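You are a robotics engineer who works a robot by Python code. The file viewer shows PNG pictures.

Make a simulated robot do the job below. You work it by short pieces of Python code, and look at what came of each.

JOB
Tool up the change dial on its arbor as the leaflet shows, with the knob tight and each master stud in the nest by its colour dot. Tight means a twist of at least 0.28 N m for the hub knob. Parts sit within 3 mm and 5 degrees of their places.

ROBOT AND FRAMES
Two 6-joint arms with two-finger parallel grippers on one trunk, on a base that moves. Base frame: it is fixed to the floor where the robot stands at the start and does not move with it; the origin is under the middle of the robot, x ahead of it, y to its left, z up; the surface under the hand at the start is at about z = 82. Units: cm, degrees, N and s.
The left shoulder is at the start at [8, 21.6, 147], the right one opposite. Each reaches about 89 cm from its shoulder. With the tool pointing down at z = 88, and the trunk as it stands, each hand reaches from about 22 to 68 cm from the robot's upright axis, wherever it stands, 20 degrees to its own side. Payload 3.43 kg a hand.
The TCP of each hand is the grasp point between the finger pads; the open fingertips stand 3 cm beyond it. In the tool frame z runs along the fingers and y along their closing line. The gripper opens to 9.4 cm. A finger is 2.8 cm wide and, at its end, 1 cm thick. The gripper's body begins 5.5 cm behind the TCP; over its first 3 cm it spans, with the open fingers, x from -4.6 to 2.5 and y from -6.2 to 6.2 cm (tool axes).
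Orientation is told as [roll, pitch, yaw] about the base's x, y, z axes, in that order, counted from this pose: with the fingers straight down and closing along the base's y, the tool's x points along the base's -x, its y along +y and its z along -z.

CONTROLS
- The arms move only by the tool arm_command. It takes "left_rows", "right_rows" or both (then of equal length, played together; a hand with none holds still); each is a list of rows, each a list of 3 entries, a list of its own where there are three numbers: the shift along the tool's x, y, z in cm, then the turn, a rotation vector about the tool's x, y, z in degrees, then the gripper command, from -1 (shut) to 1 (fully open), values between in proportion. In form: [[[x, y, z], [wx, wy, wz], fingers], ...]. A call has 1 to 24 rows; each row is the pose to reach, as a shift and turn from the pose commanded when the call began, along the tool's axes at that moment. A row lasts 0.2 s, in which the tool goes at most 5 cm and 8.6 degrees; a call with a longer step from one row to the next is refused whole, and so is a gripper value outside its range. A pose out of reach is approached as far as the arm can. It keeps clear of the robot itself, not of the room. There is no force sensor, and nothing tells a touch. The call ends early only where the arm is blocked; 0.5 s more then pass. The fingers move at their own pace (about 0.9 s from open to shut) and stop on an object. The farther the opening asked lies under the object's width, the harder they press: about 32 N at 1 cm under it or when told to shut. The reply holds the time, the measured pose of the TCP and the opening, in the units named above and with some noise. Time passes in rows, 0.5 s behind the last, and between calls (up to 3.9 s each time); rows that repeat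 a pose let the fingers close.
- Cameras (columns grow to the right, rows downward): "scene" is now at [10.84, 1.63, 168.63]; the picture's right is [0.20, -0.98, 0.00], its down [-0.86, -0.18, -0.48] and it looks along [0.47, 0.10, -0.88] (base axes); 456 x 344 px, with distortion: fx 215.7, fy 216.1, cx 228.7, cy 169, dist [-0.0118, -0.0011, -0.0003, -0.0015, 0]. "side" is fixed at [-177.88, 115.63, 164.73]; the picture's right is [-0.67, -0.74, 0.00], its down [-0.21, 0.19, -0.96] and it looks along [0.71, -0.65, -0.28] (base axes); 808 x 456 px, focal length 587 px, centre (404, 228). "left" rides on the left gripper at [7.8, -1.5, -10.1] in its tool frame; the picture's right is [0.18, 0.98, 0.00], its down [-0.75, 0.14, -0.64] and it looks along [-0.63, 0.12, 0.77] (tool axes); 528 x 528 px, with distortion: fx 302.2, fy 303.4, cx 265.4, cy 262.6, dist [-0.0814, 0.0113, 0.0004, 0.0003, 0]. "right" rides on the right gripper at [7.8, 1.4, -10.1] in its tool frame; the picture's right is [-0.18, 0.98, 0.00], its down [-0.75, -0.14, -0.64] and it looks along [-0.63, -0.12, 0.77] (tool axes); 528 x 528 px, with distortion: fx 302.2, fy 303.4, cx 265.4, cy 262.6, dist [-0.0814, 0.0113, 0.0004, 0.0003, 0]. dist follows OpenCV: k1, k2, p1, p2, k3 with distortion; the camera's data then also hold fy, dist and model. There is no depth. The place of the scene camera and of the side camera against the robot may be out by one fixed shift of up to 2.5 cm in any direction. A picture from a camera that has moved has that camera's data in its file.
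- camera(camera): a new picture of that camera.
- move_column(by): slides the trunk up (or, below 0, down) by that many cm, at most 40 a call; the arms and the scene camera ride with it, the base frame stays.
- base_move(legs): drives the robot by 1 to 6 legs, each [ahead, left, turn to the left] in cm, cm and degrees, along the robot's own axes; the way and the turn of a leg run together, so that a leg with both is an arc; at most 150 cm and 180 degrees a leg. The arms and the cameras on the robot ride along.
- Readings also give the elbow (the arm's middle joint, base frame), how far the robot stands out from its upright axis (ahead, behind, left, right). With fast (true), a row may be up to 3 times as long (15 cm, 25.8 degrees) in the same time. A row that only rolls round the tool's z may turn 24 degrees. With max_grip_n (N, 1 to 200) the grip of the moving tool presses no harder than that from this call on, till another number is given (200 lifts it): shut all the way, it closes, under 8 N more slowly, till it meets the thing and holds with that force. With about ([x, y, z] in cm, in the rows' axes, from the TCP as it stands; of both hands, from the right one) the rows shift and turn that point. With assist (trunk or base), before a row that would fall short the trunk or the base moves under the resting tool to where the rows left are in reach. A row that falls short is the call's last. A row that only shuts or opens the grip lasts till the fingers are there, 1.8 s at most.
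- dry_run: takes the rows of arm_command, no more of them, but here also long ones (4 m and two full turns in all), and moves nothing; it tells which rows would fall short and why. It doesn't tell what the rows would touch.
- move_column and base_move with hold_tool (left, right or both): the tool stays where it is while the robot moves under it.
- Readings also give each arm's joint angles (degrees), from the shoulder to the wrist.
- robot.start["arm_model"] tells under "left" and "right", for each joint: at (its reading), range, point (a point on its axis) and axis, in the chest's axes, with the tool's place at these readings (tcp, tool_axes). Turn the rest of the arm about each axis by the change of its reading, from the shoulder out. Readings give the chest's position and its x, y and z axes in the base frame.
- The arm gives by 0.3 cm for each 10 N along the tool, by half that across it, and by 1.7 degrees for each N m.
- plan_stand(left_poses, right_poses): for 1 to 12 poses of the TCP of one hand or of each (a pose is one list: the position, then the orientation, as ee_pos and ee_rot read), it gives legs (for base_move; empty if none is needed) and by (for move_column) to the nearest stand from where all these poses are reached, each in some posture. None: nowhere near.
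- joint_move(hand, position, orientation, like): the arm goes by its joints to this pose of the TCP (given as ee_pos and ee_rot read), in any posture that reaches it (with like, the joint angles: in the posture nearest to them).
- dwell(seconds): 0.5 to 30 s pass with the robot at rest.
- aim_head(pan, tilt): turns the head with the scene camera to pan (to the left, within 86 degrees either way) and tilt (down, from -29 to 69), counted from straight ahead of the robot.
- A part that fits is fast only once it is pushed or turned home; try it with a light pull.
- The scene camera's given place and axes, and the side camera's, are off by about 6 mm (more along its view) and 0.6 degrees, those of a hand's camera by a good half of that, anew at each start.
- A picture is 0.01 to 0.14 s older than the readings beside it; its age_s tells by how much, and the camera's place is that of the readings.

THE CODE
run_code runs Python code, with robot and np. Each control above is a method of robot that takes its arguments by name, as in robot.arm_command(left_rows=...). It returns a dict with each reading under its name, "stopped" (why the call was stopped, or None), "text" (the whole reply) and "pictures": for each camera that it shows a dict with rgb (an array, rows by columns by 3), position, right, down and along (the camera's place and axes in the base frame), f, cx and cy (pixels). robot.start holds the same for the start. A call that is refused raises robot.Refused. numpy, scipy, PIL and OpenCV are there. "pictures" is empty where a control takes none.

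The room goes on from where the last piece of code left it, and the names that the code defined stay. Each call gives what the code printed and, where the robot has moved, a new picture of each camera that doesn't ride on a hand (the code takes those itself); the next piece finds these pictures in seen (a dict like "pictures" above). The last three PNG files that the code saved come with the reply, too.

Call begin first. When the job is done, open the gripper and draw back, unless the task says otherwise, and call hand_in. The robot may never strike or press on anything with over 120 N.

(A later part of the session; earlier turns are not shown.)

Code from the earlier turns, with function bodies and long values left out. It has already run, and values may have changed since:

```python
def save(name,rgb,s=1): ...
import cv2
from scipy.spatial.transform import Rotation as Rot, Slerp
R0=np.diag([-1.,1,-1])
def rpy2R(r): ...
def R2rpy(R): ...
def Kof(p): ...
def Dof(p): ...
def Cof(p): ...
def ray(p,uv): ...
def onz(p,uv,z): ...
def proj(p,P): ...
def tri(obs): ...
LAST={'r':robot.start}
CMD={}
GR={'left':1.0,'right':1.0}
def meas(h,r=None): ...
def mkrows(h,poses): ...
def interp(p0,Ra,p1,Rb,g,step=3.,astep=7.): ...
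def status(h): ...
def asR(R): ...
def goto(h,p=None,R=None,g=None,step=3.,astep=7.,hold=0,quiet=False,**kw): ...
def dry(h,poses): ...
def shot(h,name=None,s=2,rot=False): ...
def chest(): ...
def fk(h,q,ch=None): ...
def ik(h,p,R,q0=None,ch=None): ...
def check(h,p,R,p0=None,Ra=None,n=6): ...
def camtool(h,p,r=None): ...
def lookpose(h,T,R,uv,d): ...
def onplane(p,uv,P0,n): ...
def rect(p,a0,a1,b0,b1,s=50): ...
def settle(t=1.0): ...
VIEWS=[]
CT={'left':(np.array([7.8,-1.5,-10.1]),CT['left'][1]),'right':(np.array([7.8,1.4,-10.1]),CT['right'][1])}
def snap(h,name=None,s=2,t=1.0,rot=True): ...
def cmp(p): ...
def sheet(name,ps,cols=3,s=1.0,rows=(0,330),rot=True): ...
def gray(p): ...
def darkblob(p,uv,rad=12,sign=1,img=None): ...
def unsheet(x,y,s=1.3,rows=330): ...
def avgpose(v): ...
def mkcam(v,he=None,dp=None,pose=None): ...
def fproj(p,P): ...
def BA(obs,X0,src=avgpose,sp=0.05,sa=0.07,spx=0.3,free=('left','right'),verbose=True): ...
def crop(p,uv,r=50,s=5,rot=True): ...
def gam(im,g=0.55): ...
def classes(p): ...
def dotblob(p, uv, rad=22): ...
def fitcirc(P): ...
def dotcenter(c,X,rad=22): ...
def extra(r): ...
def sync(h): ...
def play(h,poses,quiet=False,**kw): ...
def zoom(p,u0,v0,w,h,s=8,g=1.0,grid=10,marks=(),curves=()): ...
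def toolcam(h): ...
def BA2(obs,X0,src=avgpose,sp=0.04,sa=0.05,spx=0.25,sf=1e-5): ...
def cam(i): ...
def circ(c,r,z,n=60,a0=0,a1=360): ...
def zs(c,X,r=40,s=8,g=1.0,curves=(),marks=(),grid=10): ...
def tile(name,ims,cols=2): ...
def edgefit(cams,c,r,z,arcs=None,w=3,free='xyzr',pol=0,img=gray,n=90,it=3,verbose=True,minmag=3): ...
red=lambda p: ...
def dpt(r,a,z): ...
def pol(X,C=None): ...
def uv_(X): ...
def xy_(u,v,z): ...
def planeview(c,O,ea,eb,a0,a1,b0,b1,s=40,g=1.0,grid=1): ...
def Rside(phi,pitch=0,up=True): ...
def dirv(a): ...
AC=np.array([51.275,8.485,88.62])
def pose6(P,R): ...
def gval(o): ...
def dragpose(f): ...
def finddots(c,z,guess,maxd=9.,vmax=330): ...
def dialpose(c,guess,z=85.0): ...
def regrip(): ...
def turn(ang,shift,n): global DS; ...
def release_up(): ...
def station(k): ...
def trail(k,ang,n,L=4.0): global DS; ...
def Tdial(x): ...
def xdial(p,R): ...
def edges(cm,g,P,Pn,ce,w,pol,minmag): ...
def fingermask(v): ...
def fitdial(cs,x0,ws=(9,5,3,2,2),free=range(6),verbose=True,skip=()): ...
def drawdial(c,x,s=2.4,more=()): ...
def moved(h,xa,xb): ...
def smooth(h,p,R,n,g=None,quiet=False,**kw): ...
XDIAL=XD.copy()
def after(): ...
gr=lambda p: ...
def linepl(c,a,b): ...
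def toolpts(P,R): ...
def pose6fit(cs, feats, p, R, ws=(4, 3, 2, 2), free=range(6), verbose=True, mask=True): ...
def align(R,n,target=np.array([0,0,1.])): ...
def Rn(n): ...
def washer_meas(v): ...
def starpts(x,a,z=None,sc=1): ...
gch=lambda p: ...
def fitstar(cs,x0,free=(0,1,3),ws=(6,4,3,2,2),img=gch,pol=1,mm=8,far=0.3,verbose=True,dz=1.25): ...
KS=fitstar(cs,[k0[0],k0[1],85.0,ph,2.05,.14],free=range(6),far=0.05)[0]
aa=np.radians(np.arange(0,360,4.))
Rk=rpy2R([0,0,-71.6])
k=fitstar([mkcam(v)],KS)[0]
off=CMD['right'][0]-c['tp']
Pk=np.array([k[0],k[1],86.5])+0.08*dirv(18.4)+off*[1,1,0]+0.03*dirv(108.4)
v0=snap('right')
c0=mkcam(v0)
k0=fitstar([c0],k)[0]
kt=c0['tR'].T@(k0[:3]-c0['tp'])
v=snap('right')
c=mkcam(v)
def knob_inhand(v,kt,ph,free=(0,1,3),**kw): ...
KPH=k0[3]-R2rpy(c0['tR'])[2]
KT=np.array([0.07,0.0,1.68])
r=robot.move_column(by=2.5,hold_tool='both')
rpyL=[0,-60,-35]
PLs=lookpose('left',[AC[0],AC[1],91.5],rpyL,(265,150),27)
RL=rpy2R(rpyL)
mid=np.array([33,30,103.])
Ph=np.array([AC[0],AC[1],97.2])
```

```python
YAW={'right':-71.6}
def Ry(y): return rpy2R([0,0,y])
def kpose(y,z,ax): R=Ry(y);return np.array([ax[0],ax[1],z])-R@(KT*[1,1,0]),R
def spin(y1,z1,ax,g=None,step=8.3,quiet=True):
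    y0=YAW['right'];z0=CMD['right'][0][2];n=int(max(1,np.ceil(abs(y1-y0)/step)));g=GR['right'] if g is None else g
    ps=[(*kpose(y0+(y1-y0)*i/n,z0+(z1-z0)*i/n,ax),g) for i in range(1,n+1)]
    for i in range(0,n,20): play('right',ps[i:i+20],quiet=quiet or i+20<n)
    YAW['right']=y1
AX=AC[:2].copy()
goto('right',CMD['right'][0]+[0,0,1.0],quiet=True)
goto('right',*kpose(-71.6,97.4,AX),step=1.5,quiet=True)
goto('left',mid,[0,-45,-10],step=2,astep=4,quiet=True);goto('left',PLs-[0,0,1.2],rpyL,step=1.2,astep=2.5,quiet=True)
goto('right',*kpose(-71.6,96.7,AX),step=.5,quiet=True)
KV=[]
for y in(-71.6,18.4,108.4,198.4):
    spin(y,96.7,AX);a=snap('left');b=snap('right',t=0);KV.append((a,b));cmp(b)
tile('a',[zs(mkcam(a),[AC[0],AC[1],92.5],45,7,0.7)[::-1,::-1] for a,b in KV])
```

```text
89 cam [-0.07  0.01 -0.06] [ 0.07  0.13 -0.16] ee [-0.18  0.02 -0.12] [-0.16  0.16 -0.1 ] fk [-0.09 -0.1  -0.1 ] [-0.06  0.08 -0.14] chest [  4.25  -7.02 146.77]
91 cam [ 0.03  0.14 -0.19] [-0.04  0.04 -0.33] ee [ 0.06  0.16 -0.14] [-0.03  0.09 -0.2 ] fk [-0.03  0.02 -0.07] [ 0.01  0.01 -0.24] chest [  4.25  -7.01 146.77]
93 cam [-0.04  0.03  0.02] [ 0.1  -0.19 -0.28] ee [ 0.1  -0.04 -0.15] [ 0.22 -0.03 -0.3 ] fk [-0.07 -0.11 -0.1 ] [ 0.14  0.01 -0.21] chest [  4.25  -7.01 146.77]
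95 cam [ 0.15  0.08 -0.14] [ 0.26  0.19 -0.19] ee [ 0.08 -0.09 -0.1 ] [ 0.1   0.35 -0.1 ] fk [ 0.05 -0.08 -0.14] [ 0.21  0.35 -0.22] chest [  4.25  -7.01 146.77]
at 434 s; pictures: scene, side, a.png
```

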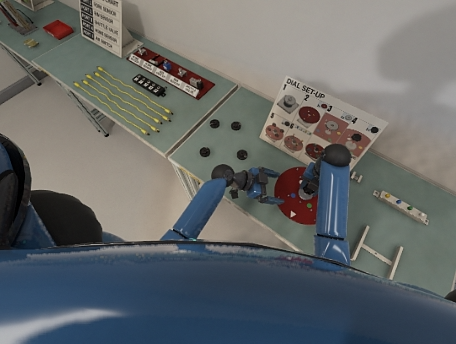

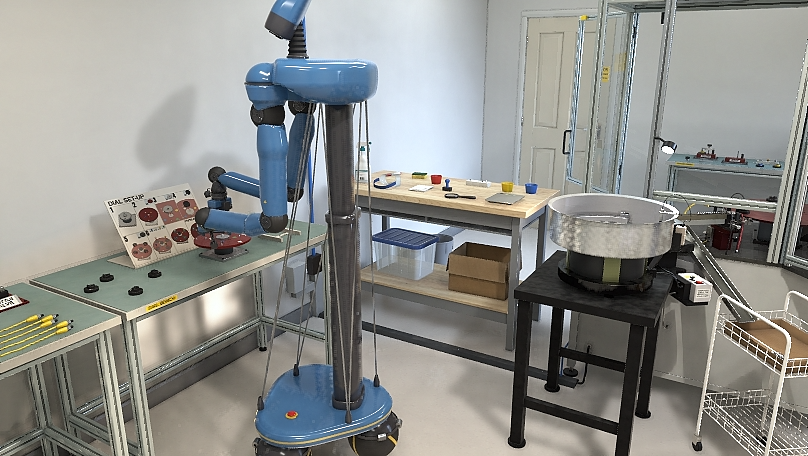

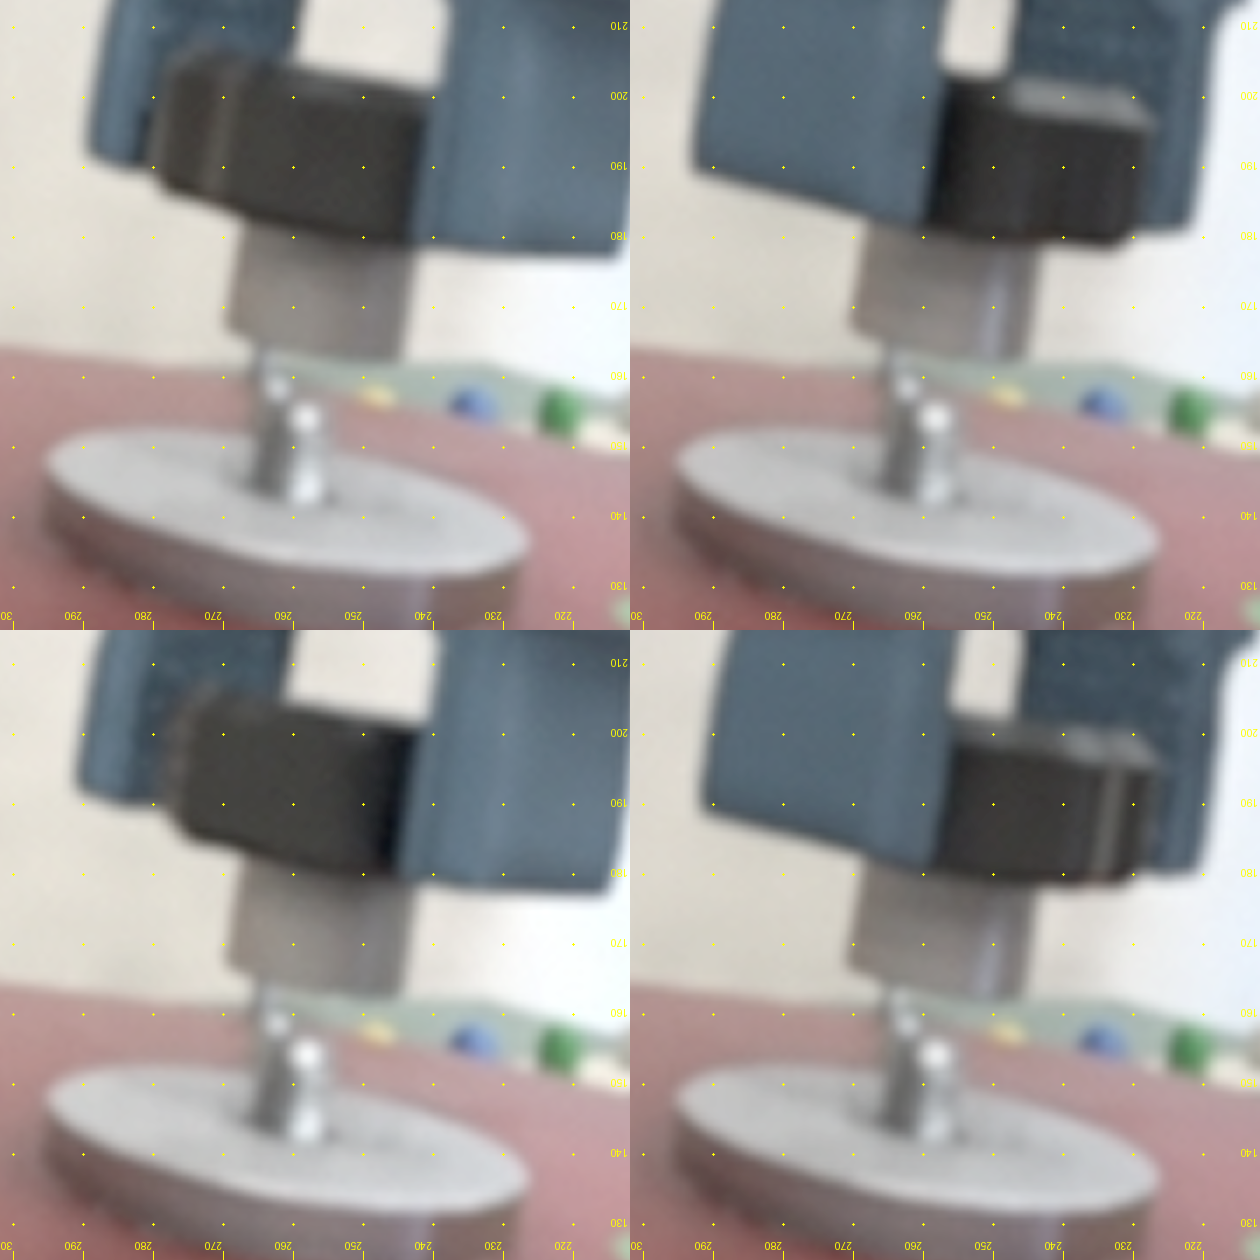

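```python
def sideplane(c):
    d=AC-c['position'];d[2]=0;d/=np.linalg.norm(d);return np.array([d[1],-d[0],0]),d
def hubmeas(a):
    c=mkcam(a);e,d=sideplane(c);g=gray(c).astype(np.float32);O=np.array([AC[0],AC[1],0])
    def prof(z0,z1,img=g,R=3.5):
        s=np.arange(-R,R,.02);P=np.array([[O+e*x+[0,0,z] for x in s] for z in np.linspace(z0,z1,6)]);uv=fproj(c,P.reshape(-1,3)).reshape(6,-1,2).astype(np.float32)
        return s,cv2.remap(img,uv[...,0],uv[...,1],cv2.INTER_CUBIC).mean(0)
    def edge(s,p,x0,w=.3):
        gr_=np.abs(np.gradient(cv2.GaussianBlur(p[None],(0,0),2)[0]));m=np.abs(s-x0)<w;return s[m][gr_[m].argmax()]
    s,p=prof(92.5,93.0);h=(edge(s,p,-1.15),edge(s,p,1.15))
    s,p=prof(90.25,90.35,gch(c).astype(np.float32));w=(edge(s,p,-2.8),edge(s,p,2.8))
    return np.mean(h)-np.mean(w),h,w,e
for a,b in KV:
    print(hubmeas(a));c=mkcam(b);xd=fitdial([c],XDIAL,ws=(4,3,2,2),verbose=False);print('  hub bottom rel dial',c['tp']+c['tR']@(KT+[0,0,2.81])-xd[:3],xd[3:5],'axis',c['tR'][:,2])
c=mkcam(KV[-1][0]);e,d=sideplane(c)
save('a',planeview(c,np.array([AC[0],AC[1],90]),e,np.array([0,0,-1.]),-5,5,-6.5,1.5,110,0.8))
```

```text
(np.float64(0.010000000000000453), (np.float64(-1.0199999999999978), np.float64(1.1200000000000045)), (np.float64(-2.7599999999999993), np.float64(2.840000000000005)), array([-0.531, -0.847,  0.   ]))
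  hub bottom rel dial [-0.067 -0.04   2.512] [-0.079 -0.005] axis [-0.002 -0.001 -1.   ]
(np.float64(-0.0499999999999996), (np.float64(-1.0799999999999979), np.float64(1.0400000000000045)), (np.float64(-2.7799999999999994), np.float64(2.840000000000005)), array([-0.531, -0.847,  0.   ]))
  hub bottom rel dial [0.026 0.065 2.525] [0.032 0.107] axis [-0.001 -0.    -1.   ]
(np.float64(0.010000000000000231), (np.float64(-1.0199999999999978), np.float64(1.100000000000004)), (np.float64(-2.7799999999999994), np.float64(2.840000000000005)), array([-0.531, -0.847,  0.   ]))
  hub bottom rel dial [-0.032  0.031  2.523] [-0.099  0.009] axis [ 0.001  0.003 -1.   ]
(np.float64(-0.06999999999999984), (np.float64(-1.0999999999999979), np.float64(1.020000000000004)), (np.float64(-2.7799999999999994), np.float64(2.840000000000005)), array([-0.531, -0.847,  0.   ]))
  hub bottom rel dial [0.002 0.032 2.478] [-0.065  0.018] axis [-0.005  0.003 -1.   ]
at 434 s; pictures: a.png
```

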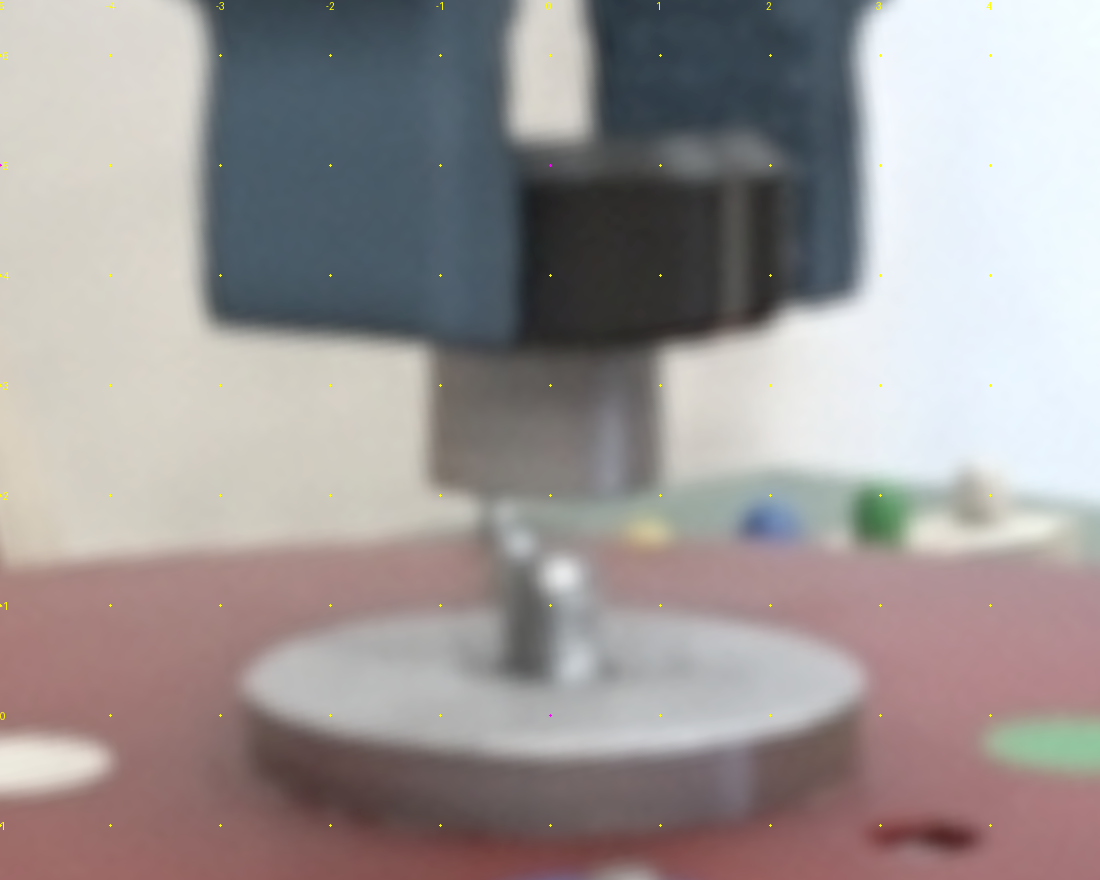

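```python
AX=AC[:2]+[0.01,-0.03]
def sideimg(a,s=62):
    c=mkcam(a);e,d=sideplane(c);return planeview(c,np.array([AC[0],AC[1],90]),e,np.array([0,0,-1.]),-3.5,3.5,-6,1,s,0.8)
def kstate(tag=''):
    a=snap('left',t=0.5);b=snap('right',t=0);c=mkcam(b);xd=fitdial([c],XDIAL,ws=(4,3,2,2),verbose=False,free=[0,1,2,5])
    rel=c['tp']-xd[:3];ye=Rot.from_matrix(c['tR']@CMD['right'][1].T).as_rotvec(degrees=True)
    print(tag,'cmd z',CMD['right'][0][2].round(2),'tcp z(vision)',(rel[2]+89.62).round(2),'read',c['tp'][2].round(2),'hub xy',(rel+c['tR']@(KT+[0,0,2.81]))[:2],'aerr',ye.round(2),'open',b['open'],'dial yaw',xd[5].round(2))
    return a,b
ims=[]
for z in(96.1,95.85,95.65):
    goto('right',*kpose(198.4,z,AX),step=0.1,quiet=True);a,b=kstate();ims.append(sideimg(a))
tile('a',ims,3)
```

```text
cmd z 96.1 tcp z(vision) 96.0 read 96.01 hub xy [-0.053  0.025] aerr [ 0.19  0.34 -0.14] open 4.21 dial yaw -28.03
 cmd z 95.85 tcp z(vision) 95.8 read 95.86 hub xy [-0.038 -0.068] aerr [ 0.19  0.33 -0.15] open 4.21 dial yaw -27.99
 cmd z 95.65 tcp z(vision) 95.52 read 95.6 hub xy [-0.044  0.014] aerr [ 0.16  0.39 -0.17] open 4.19 dial yaw -28.07
at 439 s; pictures: scene, side, a.png
```

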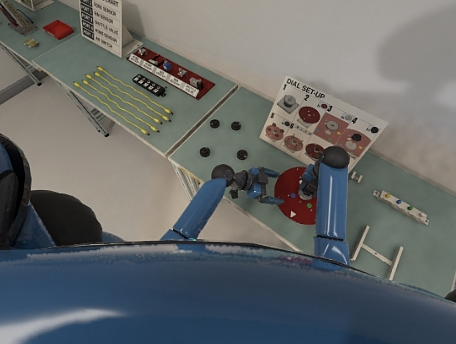

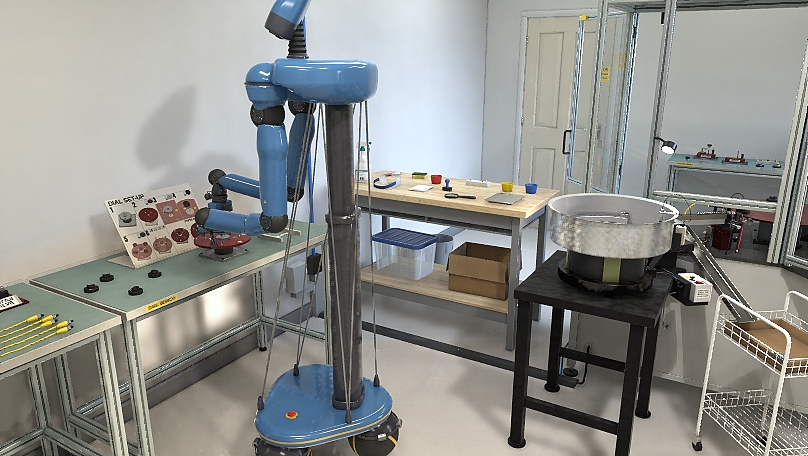

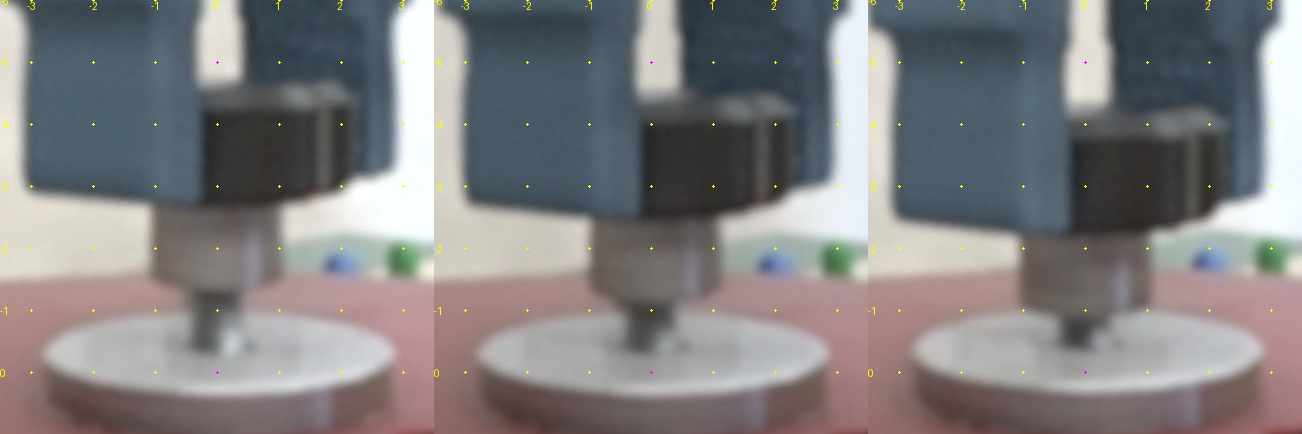

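```python
ims=[]
for z in(95.45,95.28):
    goto('right',*kpose(198.4,z,AX),step=0.1,quiet=True);a,b=kstate();ims.append(sideimg(a));print(knob_inhand(b,KT,KPH,img=gray,pol=0,mm=4))
tile('a',ims,2)
```

```text
cmd z 95.45 tcp z(vision) 95.52 read 95.53 hub xy [-0.044  0.019] aerr [ 0.11  0.39 -0.18] open 4.19 dial yaw -28.04
star [ -0.079  -0.012  -1.68  -64.144   2.089   0.142] [50] 0.14
(array([ 0.079, -0.012,  1.68 ]), np.float64(-64.1437169405046))
 cmd z 95.28 tcp z(vision) 95.52 read 95.52 hub xy [-0.043  0.02 ] aerr [ 0.11  0.38 -0.18] open 4.19 dial yaw -28.03
star [ -0.086  -0.013  -1.68  -64.026   2.089   0.142] [50] 0.22
(array([ 0.086, -0.013,  1.68 ]), np.float64(-64.02644973038038))
at 441 s; pictures: scene, side, a.png
```

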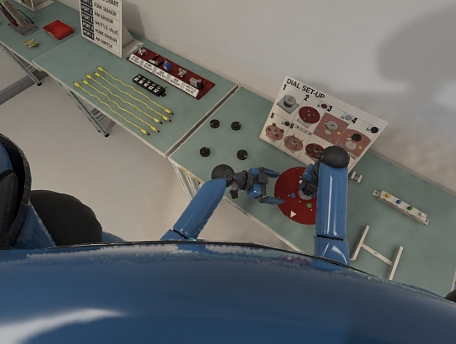

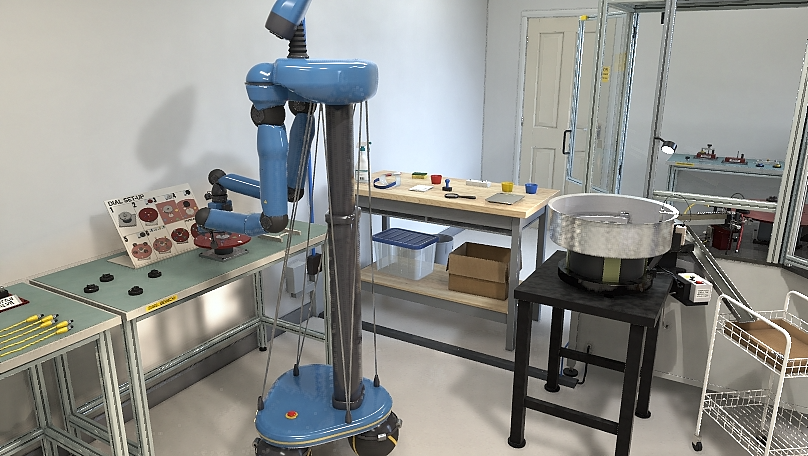

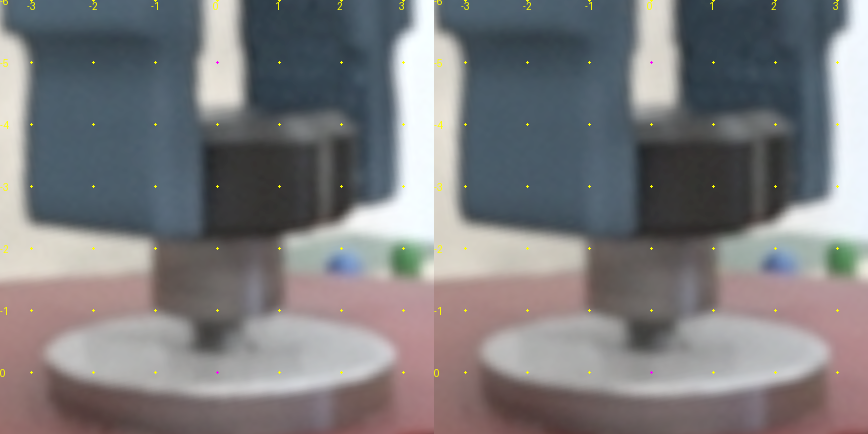

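```python
goto('right',*kpose(198.4,95.42,AX),step=0.1,quiet=True)
ims=[]
for y,z in((98.4,95.39),(-1.6,95.35),(-110.2,95.31)):
    spin(y,z,AX);a,b=kstate(y);ims.append(sideimg(a));print(knob_inhand(b,KT,KPH,img=gray,pol=0,mm=4,verbose=False),LAST['r']['right_joint angles'])
tile('a',ims,3)
```

```text
98.4 cmd z 95.39 tcp z(vision) 95.48 read 95.46 hub xy [0.002 0.073] aerr [ 0.32 -0.24 -0.09] open 4.19 dial yaw -28.13
(array([ 0.107, -0.006,  1.68 ]), np.float64(-63.4696900211593)) [-2.9, 3.4, 0.0, 102.5, 0.1, -105.5, -53.8]
-1.6 cmd z 95.35 tcp z(vision) 95.45 read 95.38 hub xy [ 0.069 -0.001] aerr [-0.13 -0.28 -0.24] open 4.19 dial yaw -27.99
(array([ 0.085, -0.001,  1.68 ]), np.float64(-63.69689551828347)) [-2.9, 3.6, 0.0, 102.2, -0.3, -105.6, 46.3]
-110.2 cmd z 95.31 tcp z(vision) 95.39 read 95.36 hub xy [-0.021 -0.012] aerr [ 0.09  0.07 -0.29] open 4.19 dial yaw -28.02
(array([ 0.078, -0.015,  1.68 ]), np.float64(-64.22819715860548)) [-2.7, 3.4, 0.0, 102.3, 0.1, -105.7, 154.8]
at 452 s; pictures: scene, side, a.png
```

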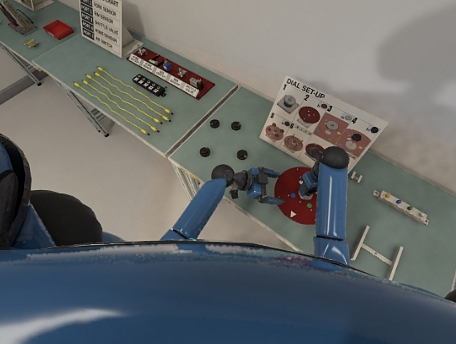

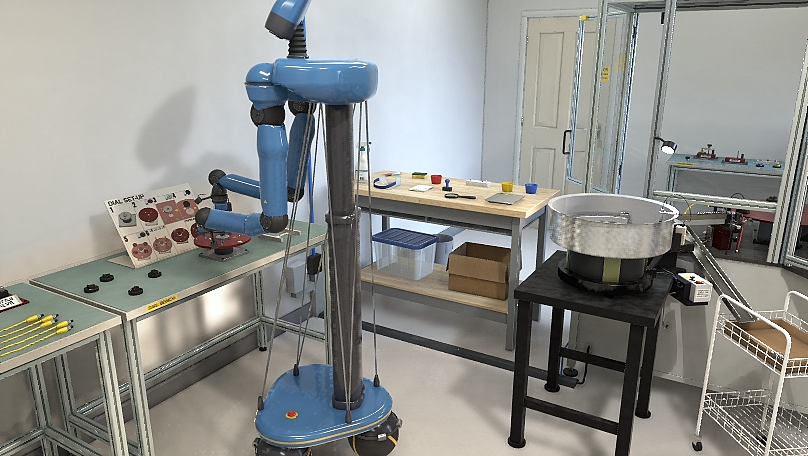

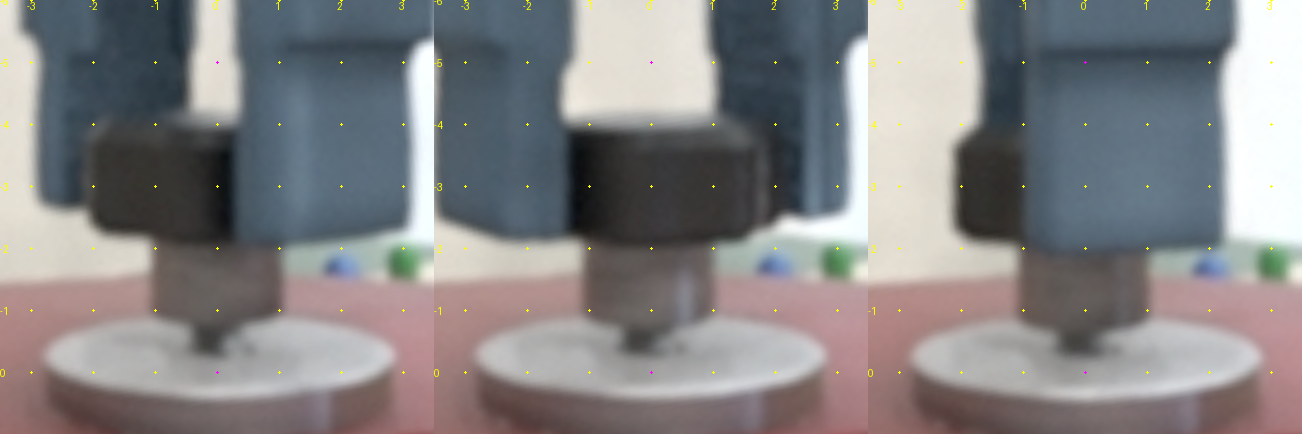

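```python
ZK=95.39
def rewind(y=198.4):
    goto('right',*kpose(YAW['right'],ZK+.06,AX),quiet=True)
    goto('right',g=gval(6.2),hold=2,quiet=True)
    spin(y,ZK+.08,AX)
    goto('right',g=gval(4.6),hold=2,quiet=True);goto('right',g=-1,hold=3,quiet=True)
ims=[]
for s in range(3):
    rewind();a,b=kstate('regrip');print(knob_inhand(b,KT,KPH,img=gray,pol=0,mm=4,verbose=False))
    ZK-=0.129;spin(-110.2,ZK+.02,AX);a,b=kstate('end');k=knob_inhand(b,KT,KPH,img=gray,pol=0,mm=4,verbose=False);print(k);ims.append(sideimg(a))
    if abs(k[1]-KPH)>3: break
tile('a',ims,3)
```

```text
regrip cmd z 95.47 tcp z(vision) 95.36 read 95.37 hub xy [-0.107 -0.01 ] aerr [ 0.08 -0.01  0.  ] open 4.18 dial yaw -28.06
(array([ 0.144, -0.01 ,  1.68 ]), np.float64(-64.3334925176177))
end cmd z 95.28 tcp z(vision) 95.24 read 95.2 hub xy [-0.044 -0.086] aerr [ 0.02 -0.   -0.28] open 4.18 dial yaw -28.08
(array([ 0.13 , -0.014,  1.68 ]), np.float64(-64.62473082280972))
regrip cmd z 95.34 tcp z(vision) 95.25 read 95.19 hub xy [-0.07  0.  ] aerr [ 0.14 -0.05  0.24] open 4.18 dial yaw -28.05
(array([ 0.116, -0.008,  1.68 ]), np.float64(-64.72520511413097))
end cmd z 95.15 tcp z(vision) 95.12 read 95.19 hub xy [-0.039 -0.054] aerr [0.02 0.02 0.13] open 4.18 dial yaw -28.02
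(array([ 0.112, -0.012,  1.68 ]), np.float64(-64.67001183641635))
regrip cmd z 95.21 tcp z(vision) 95.13 read 95.11 hub xy [-0.06   0.005] aerr [0.18 0.02 0.09] open 4.2 dial yaw -28.04
(array([ 0.106, -0.011,  1.68 ]), np.float64(-64.56252906410525))
end cmd z 95.02 tcp z(vision) 95.0 read 95.08 hub xy [-0.036 -0.049] aerr [0.07 0.11 0.  ] open 4.2 dial yaw -28.07
(array([ 0.111, -0.012,  1.68 ]), np.float64(-64.75250396422776))
at 517 s; pictures: scene, side, a.png
```

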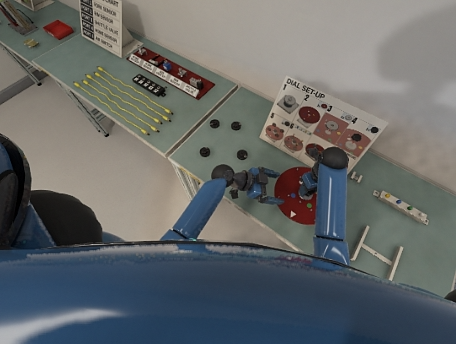

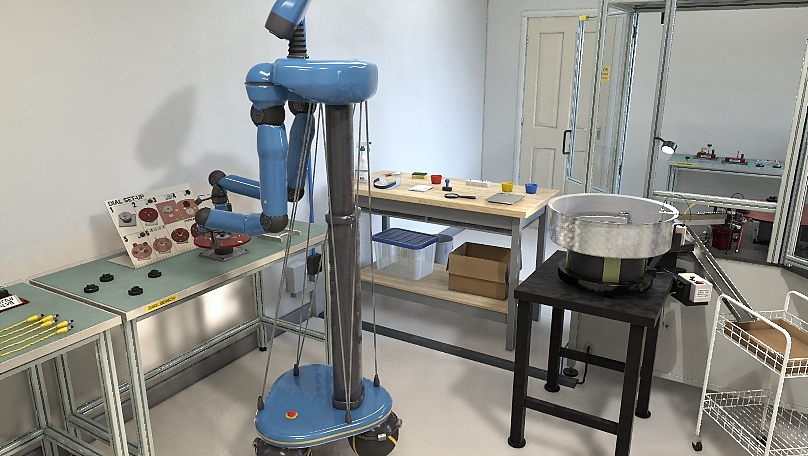

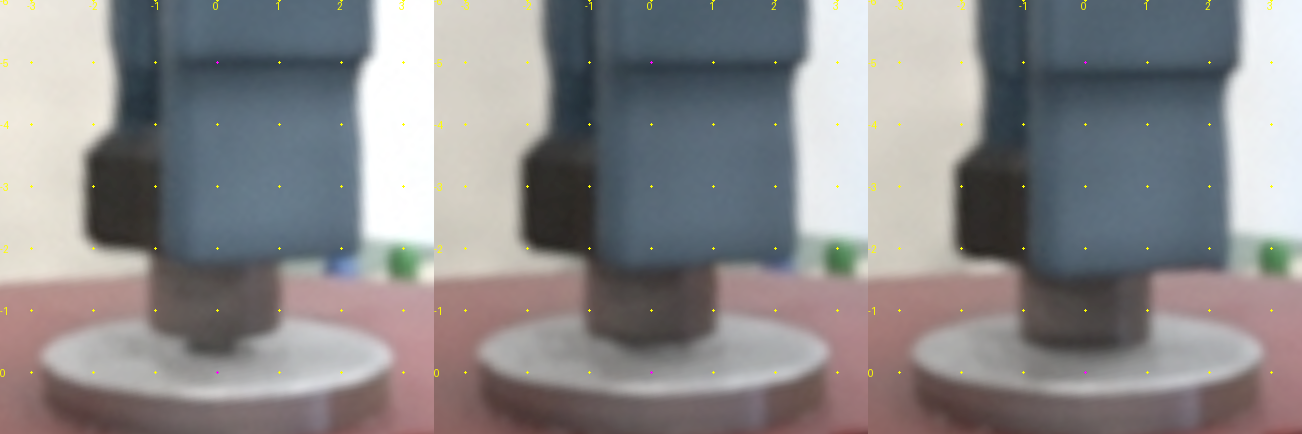

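```python
rewind()
def tstep(dy,dz=None):
    global ZK
    ZK-=abs(dy)/360*.15 if dz is None else dz
    spin(YAW['right']-dy,ZK+.04,AX);r1=LAST['r']
    e1=Rot.from_matrix(meas('right',r1)[1]@CMD['right'][1].T).as_rotvec(degrees=True)[2]
    b=snap('right',t=0.5);c=mkcam(b);xd=fitdial([c],XDIAL,ws=(4,3,2,2),verbose=False,free=[0,1,2,5])
    e2=Rot.from_matrix(c['tR']@CMD['right'][1].T).as_rotvec(degrees=True)[2]
    k=knob_inhand(b,KT+[.04,0,0],tstep.ph,img=gray,pol=0,mm=4,verbose=False);tstep.ph=k[1]
    print('yaw %.1f err %.2f %.2f  vis err %.2f  phase %.2f  z %.2f open %.2f q7 %.1f'%(YAW['right'],e1,e2,e2-(xd[5]+28.05),k[1],c['tp'][2]-xd[2]+89.62,b['open'],b['q'][6]),k[0][:2],'dial',xd[5].round(2))
    return e2,k[1],b
tstep.ph=-64.7
while YAW['right']>-100:
    e,ph,b=tstep(16)
    if e>0.7 or abs(ph+64.7)>2.5: break
```

```text
yaw 182.4 err -0.10 -0.11  vis err 0.00  phase -64.71  z 94.93 open 4.21 q7 -137.8 [ 0.017 -0.009] dial -28.16
yaw 166.4 err 0.30 -0.01  vis err 0.08  phase -64.86  z 94.92 open 4.21 q7 -122.0 [ 0.004 -0.01 ] dial -28.14
yaw 150.4 err 0.00 -0.07  vis err -0.02  phase -64.63  z 94.92 open 4.21 q7 -105.8 [ 0.006 -0.017] dial -28.1
yaw 134.4 err -0.20 -0.18  vis err -0.10  phase -64.80  z 94.91 open 4.21 q7 -89.7 [ 0.012 -0.009] dial -28.13
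yaw 118.4 err -0.10 -0.09  vis err 0.01  phase -64.16  z 94.91 open 4.21 q7 -73.8 [ 0.037 -0.009] dial -28.15
yaw 102.4 err 0.10 0.11  vis err 0.25  phase -64.02  z 94.91 open 4.21 q7 -57.9 [ 0.049 -0.008] dial -28.2
yaw 86.4 err 0.20 0.22  vis err 0.26  phase -64.75  z 94.90 open 4.21 q7 -42.0 [ 0.044 -0.01 ] dial -28.09
yaw 70.4 err 0.10 0.10  vis err 0.29  phase -64.57  z 94.89 open 4.21 q7 -25.9 [ 0.044 -0.011] dial -28.24
yaw 54.4 err -0.00 -0.04  vis err 0.07  phase -64.98  z 94.89 open 4.21 q7 -9.8 [ 0.027 -0.008] dial -28.16
yaw 38.4 err -0.00 -0.02  vis err 0.16  phase -64.98  z 94.88 open 4.21 q7 6.1 [ 0.024 -0.012] dial -28.23
yaw 22.4 err 0.10 0.08  vis err 0.16  phase -64.91  z 94.88 open 4.21 q7 22.0 [ 0.043 -0.015] dial -28.13
yaw 6.4 err 0.30 0.29  vis err 0.29  phase -65.10  z 94.87 open 4.21 q7 37.8 [ 0.022 -0.014] dial -28.05
yaw -9.6 err 0.40 0.25  vis err 0.29  phase -64.46  z 94.86 open 4.21 q7 53.7 [ 0.041 -0.009] dial -28.09
yaw -25.6 err 0.30 0.20  vis err 0.14  phase -65.16  z 94.86 open 4.21 q7 69.7 [ 0.03 -0.01] dial -27.99
yaw -41.6 err 0.80 0.42  vis err 0.37  phase -65.18  z 94.86 open 4.21 q7 85.5 [ 0.015 -0.013] dial -28.0
yaw -57.6 err 0.70 0.36  vis err 0.28  phase -63.91  z 94.85 open 4.21 q7 101.5 [-0.003 -0.031] dial -27.97
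yaw -73.6 err 1.20 0.79  vis err 0.71  phase -64.79  z 94.84 open 4.21 q7 117.0 [-0.013 -0.015] dial -27.97
at 553 s; pictures: scene, side
```

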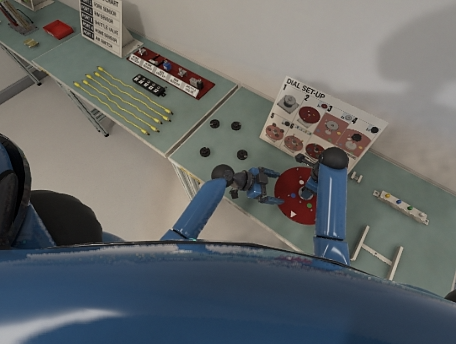

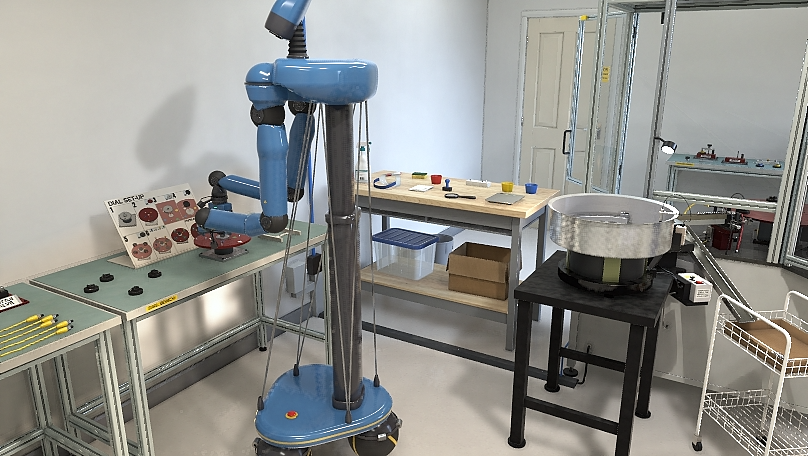

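```python
for i in range(4):
    e,ph,b=tstep(4,0)
    if e>1.15 or abs(ph+64.7)>2.5: break
a=snap('left',t=1.5);b=snap('right',t=0);cmp(b)
tile('a',[cv2.resize(sideimg(a,90),(630,630)),zoom(b,200,160,140,140,4.5,0.6,10)])
```

```text
yaw -77.6 err 1.30 0.90  vis err 0.84  phase -64.95  z 94.84 open 4.21 q7 120.9 [-0.014 -0.008] dial -27.99
yaw -81.6 err 1.50 0.91  vis err 0.90  phase -65.16  z 94.85 open 4.21 q7 124.9 [-0.013 -0.009] dial -28.04
yaw -85.6 err 1.20 0.73  vis err 0.68  phase -65.09  z 94.84 open 4.21 q7 129.1 [-0.012 -0.006] dial -28.0
yaw -89.6 err 1.30 0.98  vis err 0.93  phase -64.92  z 94.84 open 4.21 q7 132.8 [-0.012 -0.005] dial -28.0
146 cam [ 0.11  0.09 -0.09] [0.38 0.29 0.44] ee [ 0.   -0.07 -0.01] [0.3 0.2 0.5] fk [-0.11  0.01 -0.04] [0.3  0.26 0.56] chest [  4.1   -6.97 146.84]
at 558 s; pictures: scene, side, a.png
```

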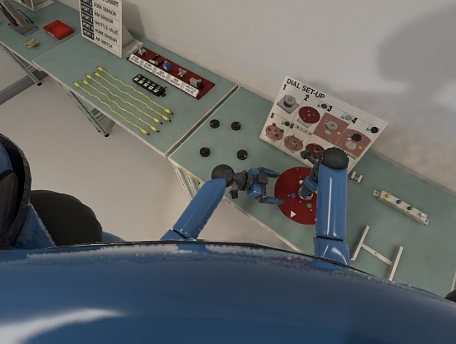

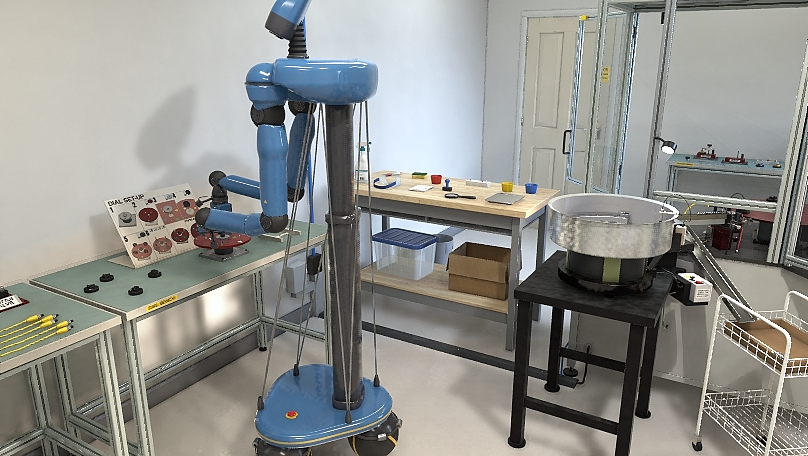

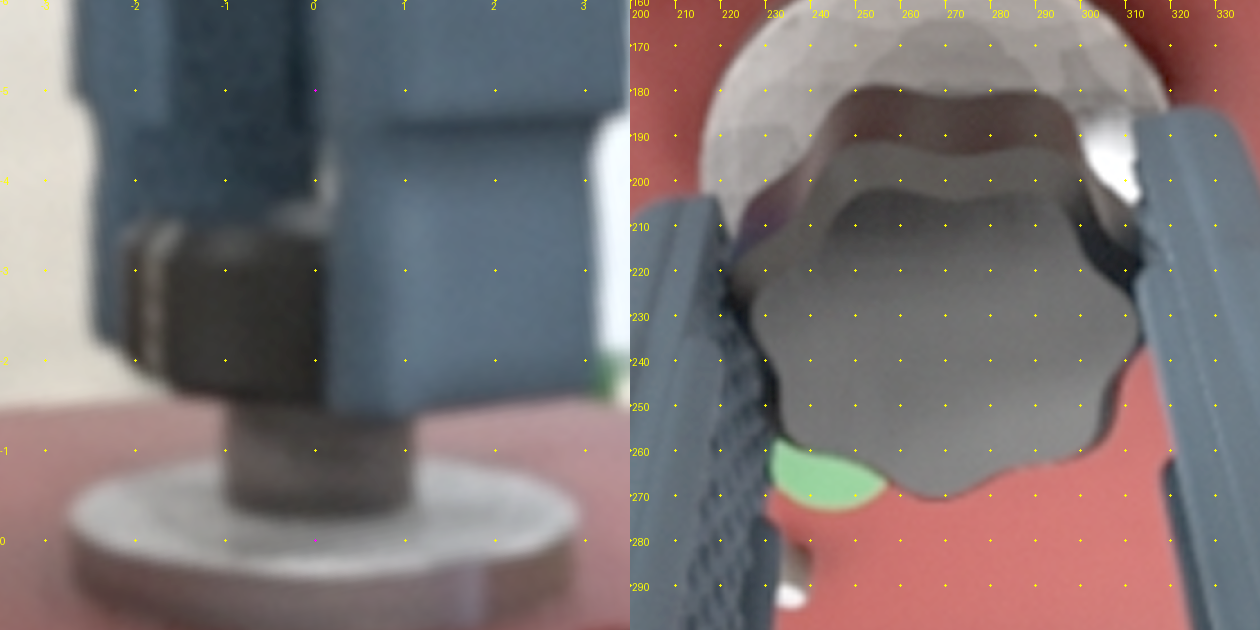

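```python
goto('right',g=gval(6.5),hold=3,quiet=True)
goto('right',CMD['right'][0]+[0,0,4.0],step=1,quiet=True)
spin(45,98.9,AX)
goto('right',CMD['right'][0]+[0,0,1.5]-1.0*dirv(45),[0,-8,45],g=1,step=1,astep=3,quiet=True)
v=snap('right');c=mkcam(v);xd=fitdial([c],XDIAL,ws=(4,3,2,2))
KFIN=fitstar([c],[AC[0],AC[1],93.2,-154.1,KS[4],KS[5]],img=gray,pol=0,mm=4,free=(0,1,3),ws=(3,2,2))[0];VK=v
a=snap('left',t=0)
tile('a',[cv2.resize(sideimg(a,90),(630,630)),zs(c,[AC[0],AC[1],92.5],70,4.5,0.7,curves=[starpts(KFIN,aa)],grid=0)])
```

```text
dial [ 51.223   8.463  89.708  -0.082   0.046 -28.04 ] n [24, 24, 24, 15, 95] med 0.17
star [  51.364    8.56    93.2   -152.887    2.089    0.142] [75] 0.34
at 567 s; pictures: scene, side, a.png
```

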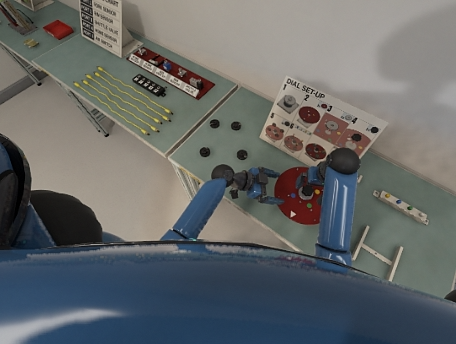

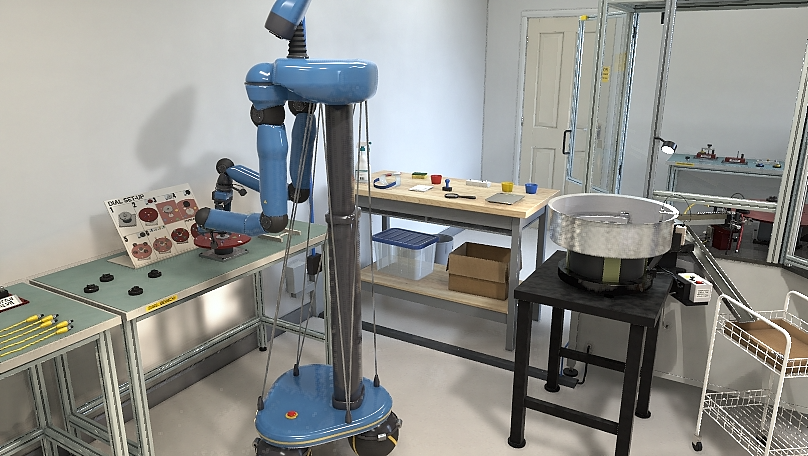

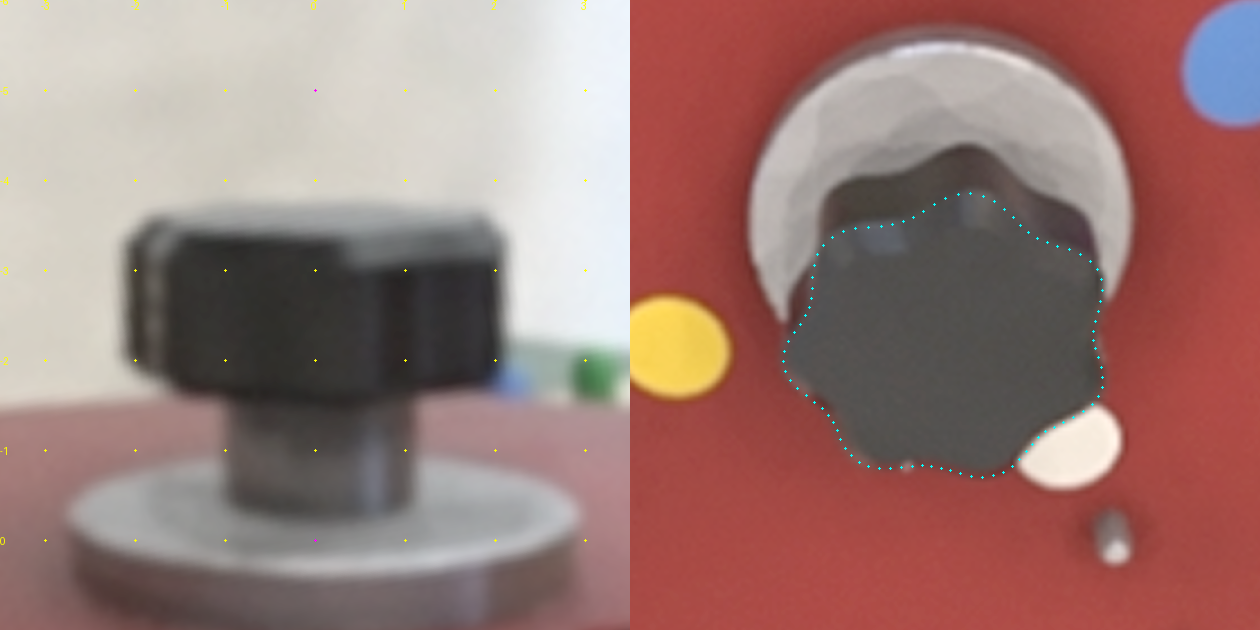

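```python
goto('left',[34,26,104],[0,-40,-15],step=1.5,astep=3,quiet=True)
goto('left',[32,36,104],[0,-25,25],step=2,astep=4,quiet=True)
goto('right',[54,0,104],[0,-25,45],step=1.5,astep=3,quiet=True)
r=robot.base_move(legs=[[0,0,-33],[0.45,5.0,0]]);LAST['r']=r;print(extra(r),r['stopped']);after()
NP=[np.array([45.3,40,83.2]),np.array([32,52.2,83.2]),np.array([53.4,55.6,83.2]),np.array([45.4,63.5,83.2])]
for n in NP: print(ik('left',n+[0,0,2],[0,0,20]),ik('left',n+[0,0,12],[0,0,20]))
for k in range(4): print(ik('left',AC+8.8*dirv(-28.05-90*k)+[0,0,8],[0,0,0]))
```

```text
[] None
base [4.07, -1.88, 8.7] chest [3.9, -2.02, 146.86] L [50.83, 18.75, 103.86] [0.0, -25.1, -8.3] R [49.45, -23.4, 103.88] [0.3, -25.0, 11.9]
(array([ 19.4,  10.5,   0. ,  74.9,   0. , -85.4,  -8. ]), 0.0, 29.6) (array([  19.4,    9.9,    0. ,   93.7,    0. , -103.6,   -8. ]), 0.0, 11.4)
(array([ 45. ,   6.8,   0. ,  79.7,   0. , -86.5, -33.6]), 0.0, 28.5) (array([  45. ,    6.5,    0. ,   98.1,    0. , -104.6,  -33.6]), 0.0, 10.4)
(array([ 29.5,  48. ,   0. ,  12.5,   0. , -59. , -18.1]), 1.65, 10.5) (array([ 29.5,  38.3,   0. ,  49.2,   0. , -87.6, -18.1]), 0.0, 27.4)
(array([ 40.9,  47.9,   0. ,  12.5,   0. , -59.1, -29.4]), 1.43, 10.5) (array([ 40.9,  37.5,   0. ,  50.7,   0. , -88.2, -29.4]), 0.0, 26.8)
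(array([-26.3,  29.4,   0. ,  67.2,   0. , -96.6,  17.7]), 0.0, 18.4)
(array([ -35.7,   12.9,    0. ,   92.2,    0. , -105.2,   27.1]), 0.0, 9.8)
(array([ -21.2,    1.3,    0. ,  106.9,    0. , -108.2,   12.7]), 0.0, 6.8)
(array([ -13.7,   18.9,    0. ,   83.7,    0. , -102.6,    5.2]), 0.0, 12.4)
at 578 s; pictures: scene, side
```

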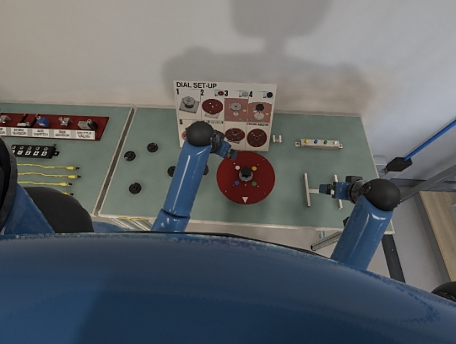

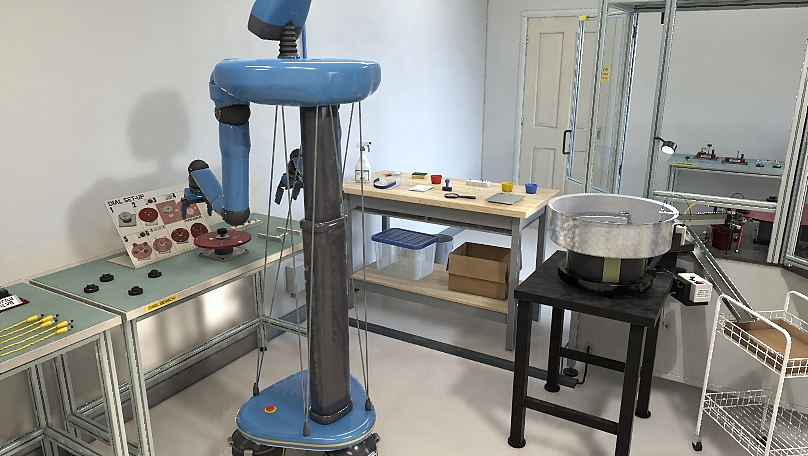

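```python
ps=[]
goto('left',[46,32,99],[0,-8,0],step=2,astep=4,quiet=True)
for rpy,uv,d in[([0,0,-60],(265,120),18),([0,0,10],(265,120),18),([0,0,100],(265,120),18)]:
    P=lookpose('left',NP[0],rpy,uv,d);c=check('left',P,rpy);print(P,c);assert c[2]>1 and c[1]<0.05
    goto('left',P,rpy,step=1.5,astep=6,quiet=True);p=snap('left');cmp(p);ps.append(p)
tile('a',[zs(mkcam(p),NP[0],55,6,0.5) for p in ps+[VIEWS[80]]])
```

```text
[47.502 37.477 90.504] (array([ 15. ,  11. ,   0. ,  83.9,   0. , -94.8, -83.6]), 0, 12.0)
149 cam [-0.07 -0.02  0.06] [-0.03  0.26 -0.06] ee [ 0.1   0.08 -0.03] [-0.06  0.31 -0.1 ] fk [-0.06 -0.12  0.07] [-0.07  0.18 -0.04] chest [  3.9   -2.   146.86]
[48.424 41.206 90.504] (array([ 18.9,  15.1,   0. ,  78.3,   0. , -93.3, -17.5]), 0, 20.4)
150 cam [-0.03 -0.11 -0.04] [-0.31  0.08 -0.31] ee [-0.08  0.06 -0.12] [-0.21  0.06 -0.3 ] fk [-0.03 -0.1   0.02] [-0.21 -0.   -0.26] chest [  3.9   -2.   146.86]
[44.094 43.124 90.504] (array([ 23.9,  10.4,   0. ,  84.7,   0. , -95. ,  67.5]), 0, 20.0)
151 cam [-0.14 -0.05 -0.04] [-0.2  -0.12 -0.25] ee [-0.04 -0.05  0.05] [-0.2  -0.03 -0.1 ] fk [-0.05 -0.15  0.17] [-0.21 -0.02 -0.16] chest [  3.9   -2.   146.86]
at 593 s; pictures: scene, side, a.png
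```

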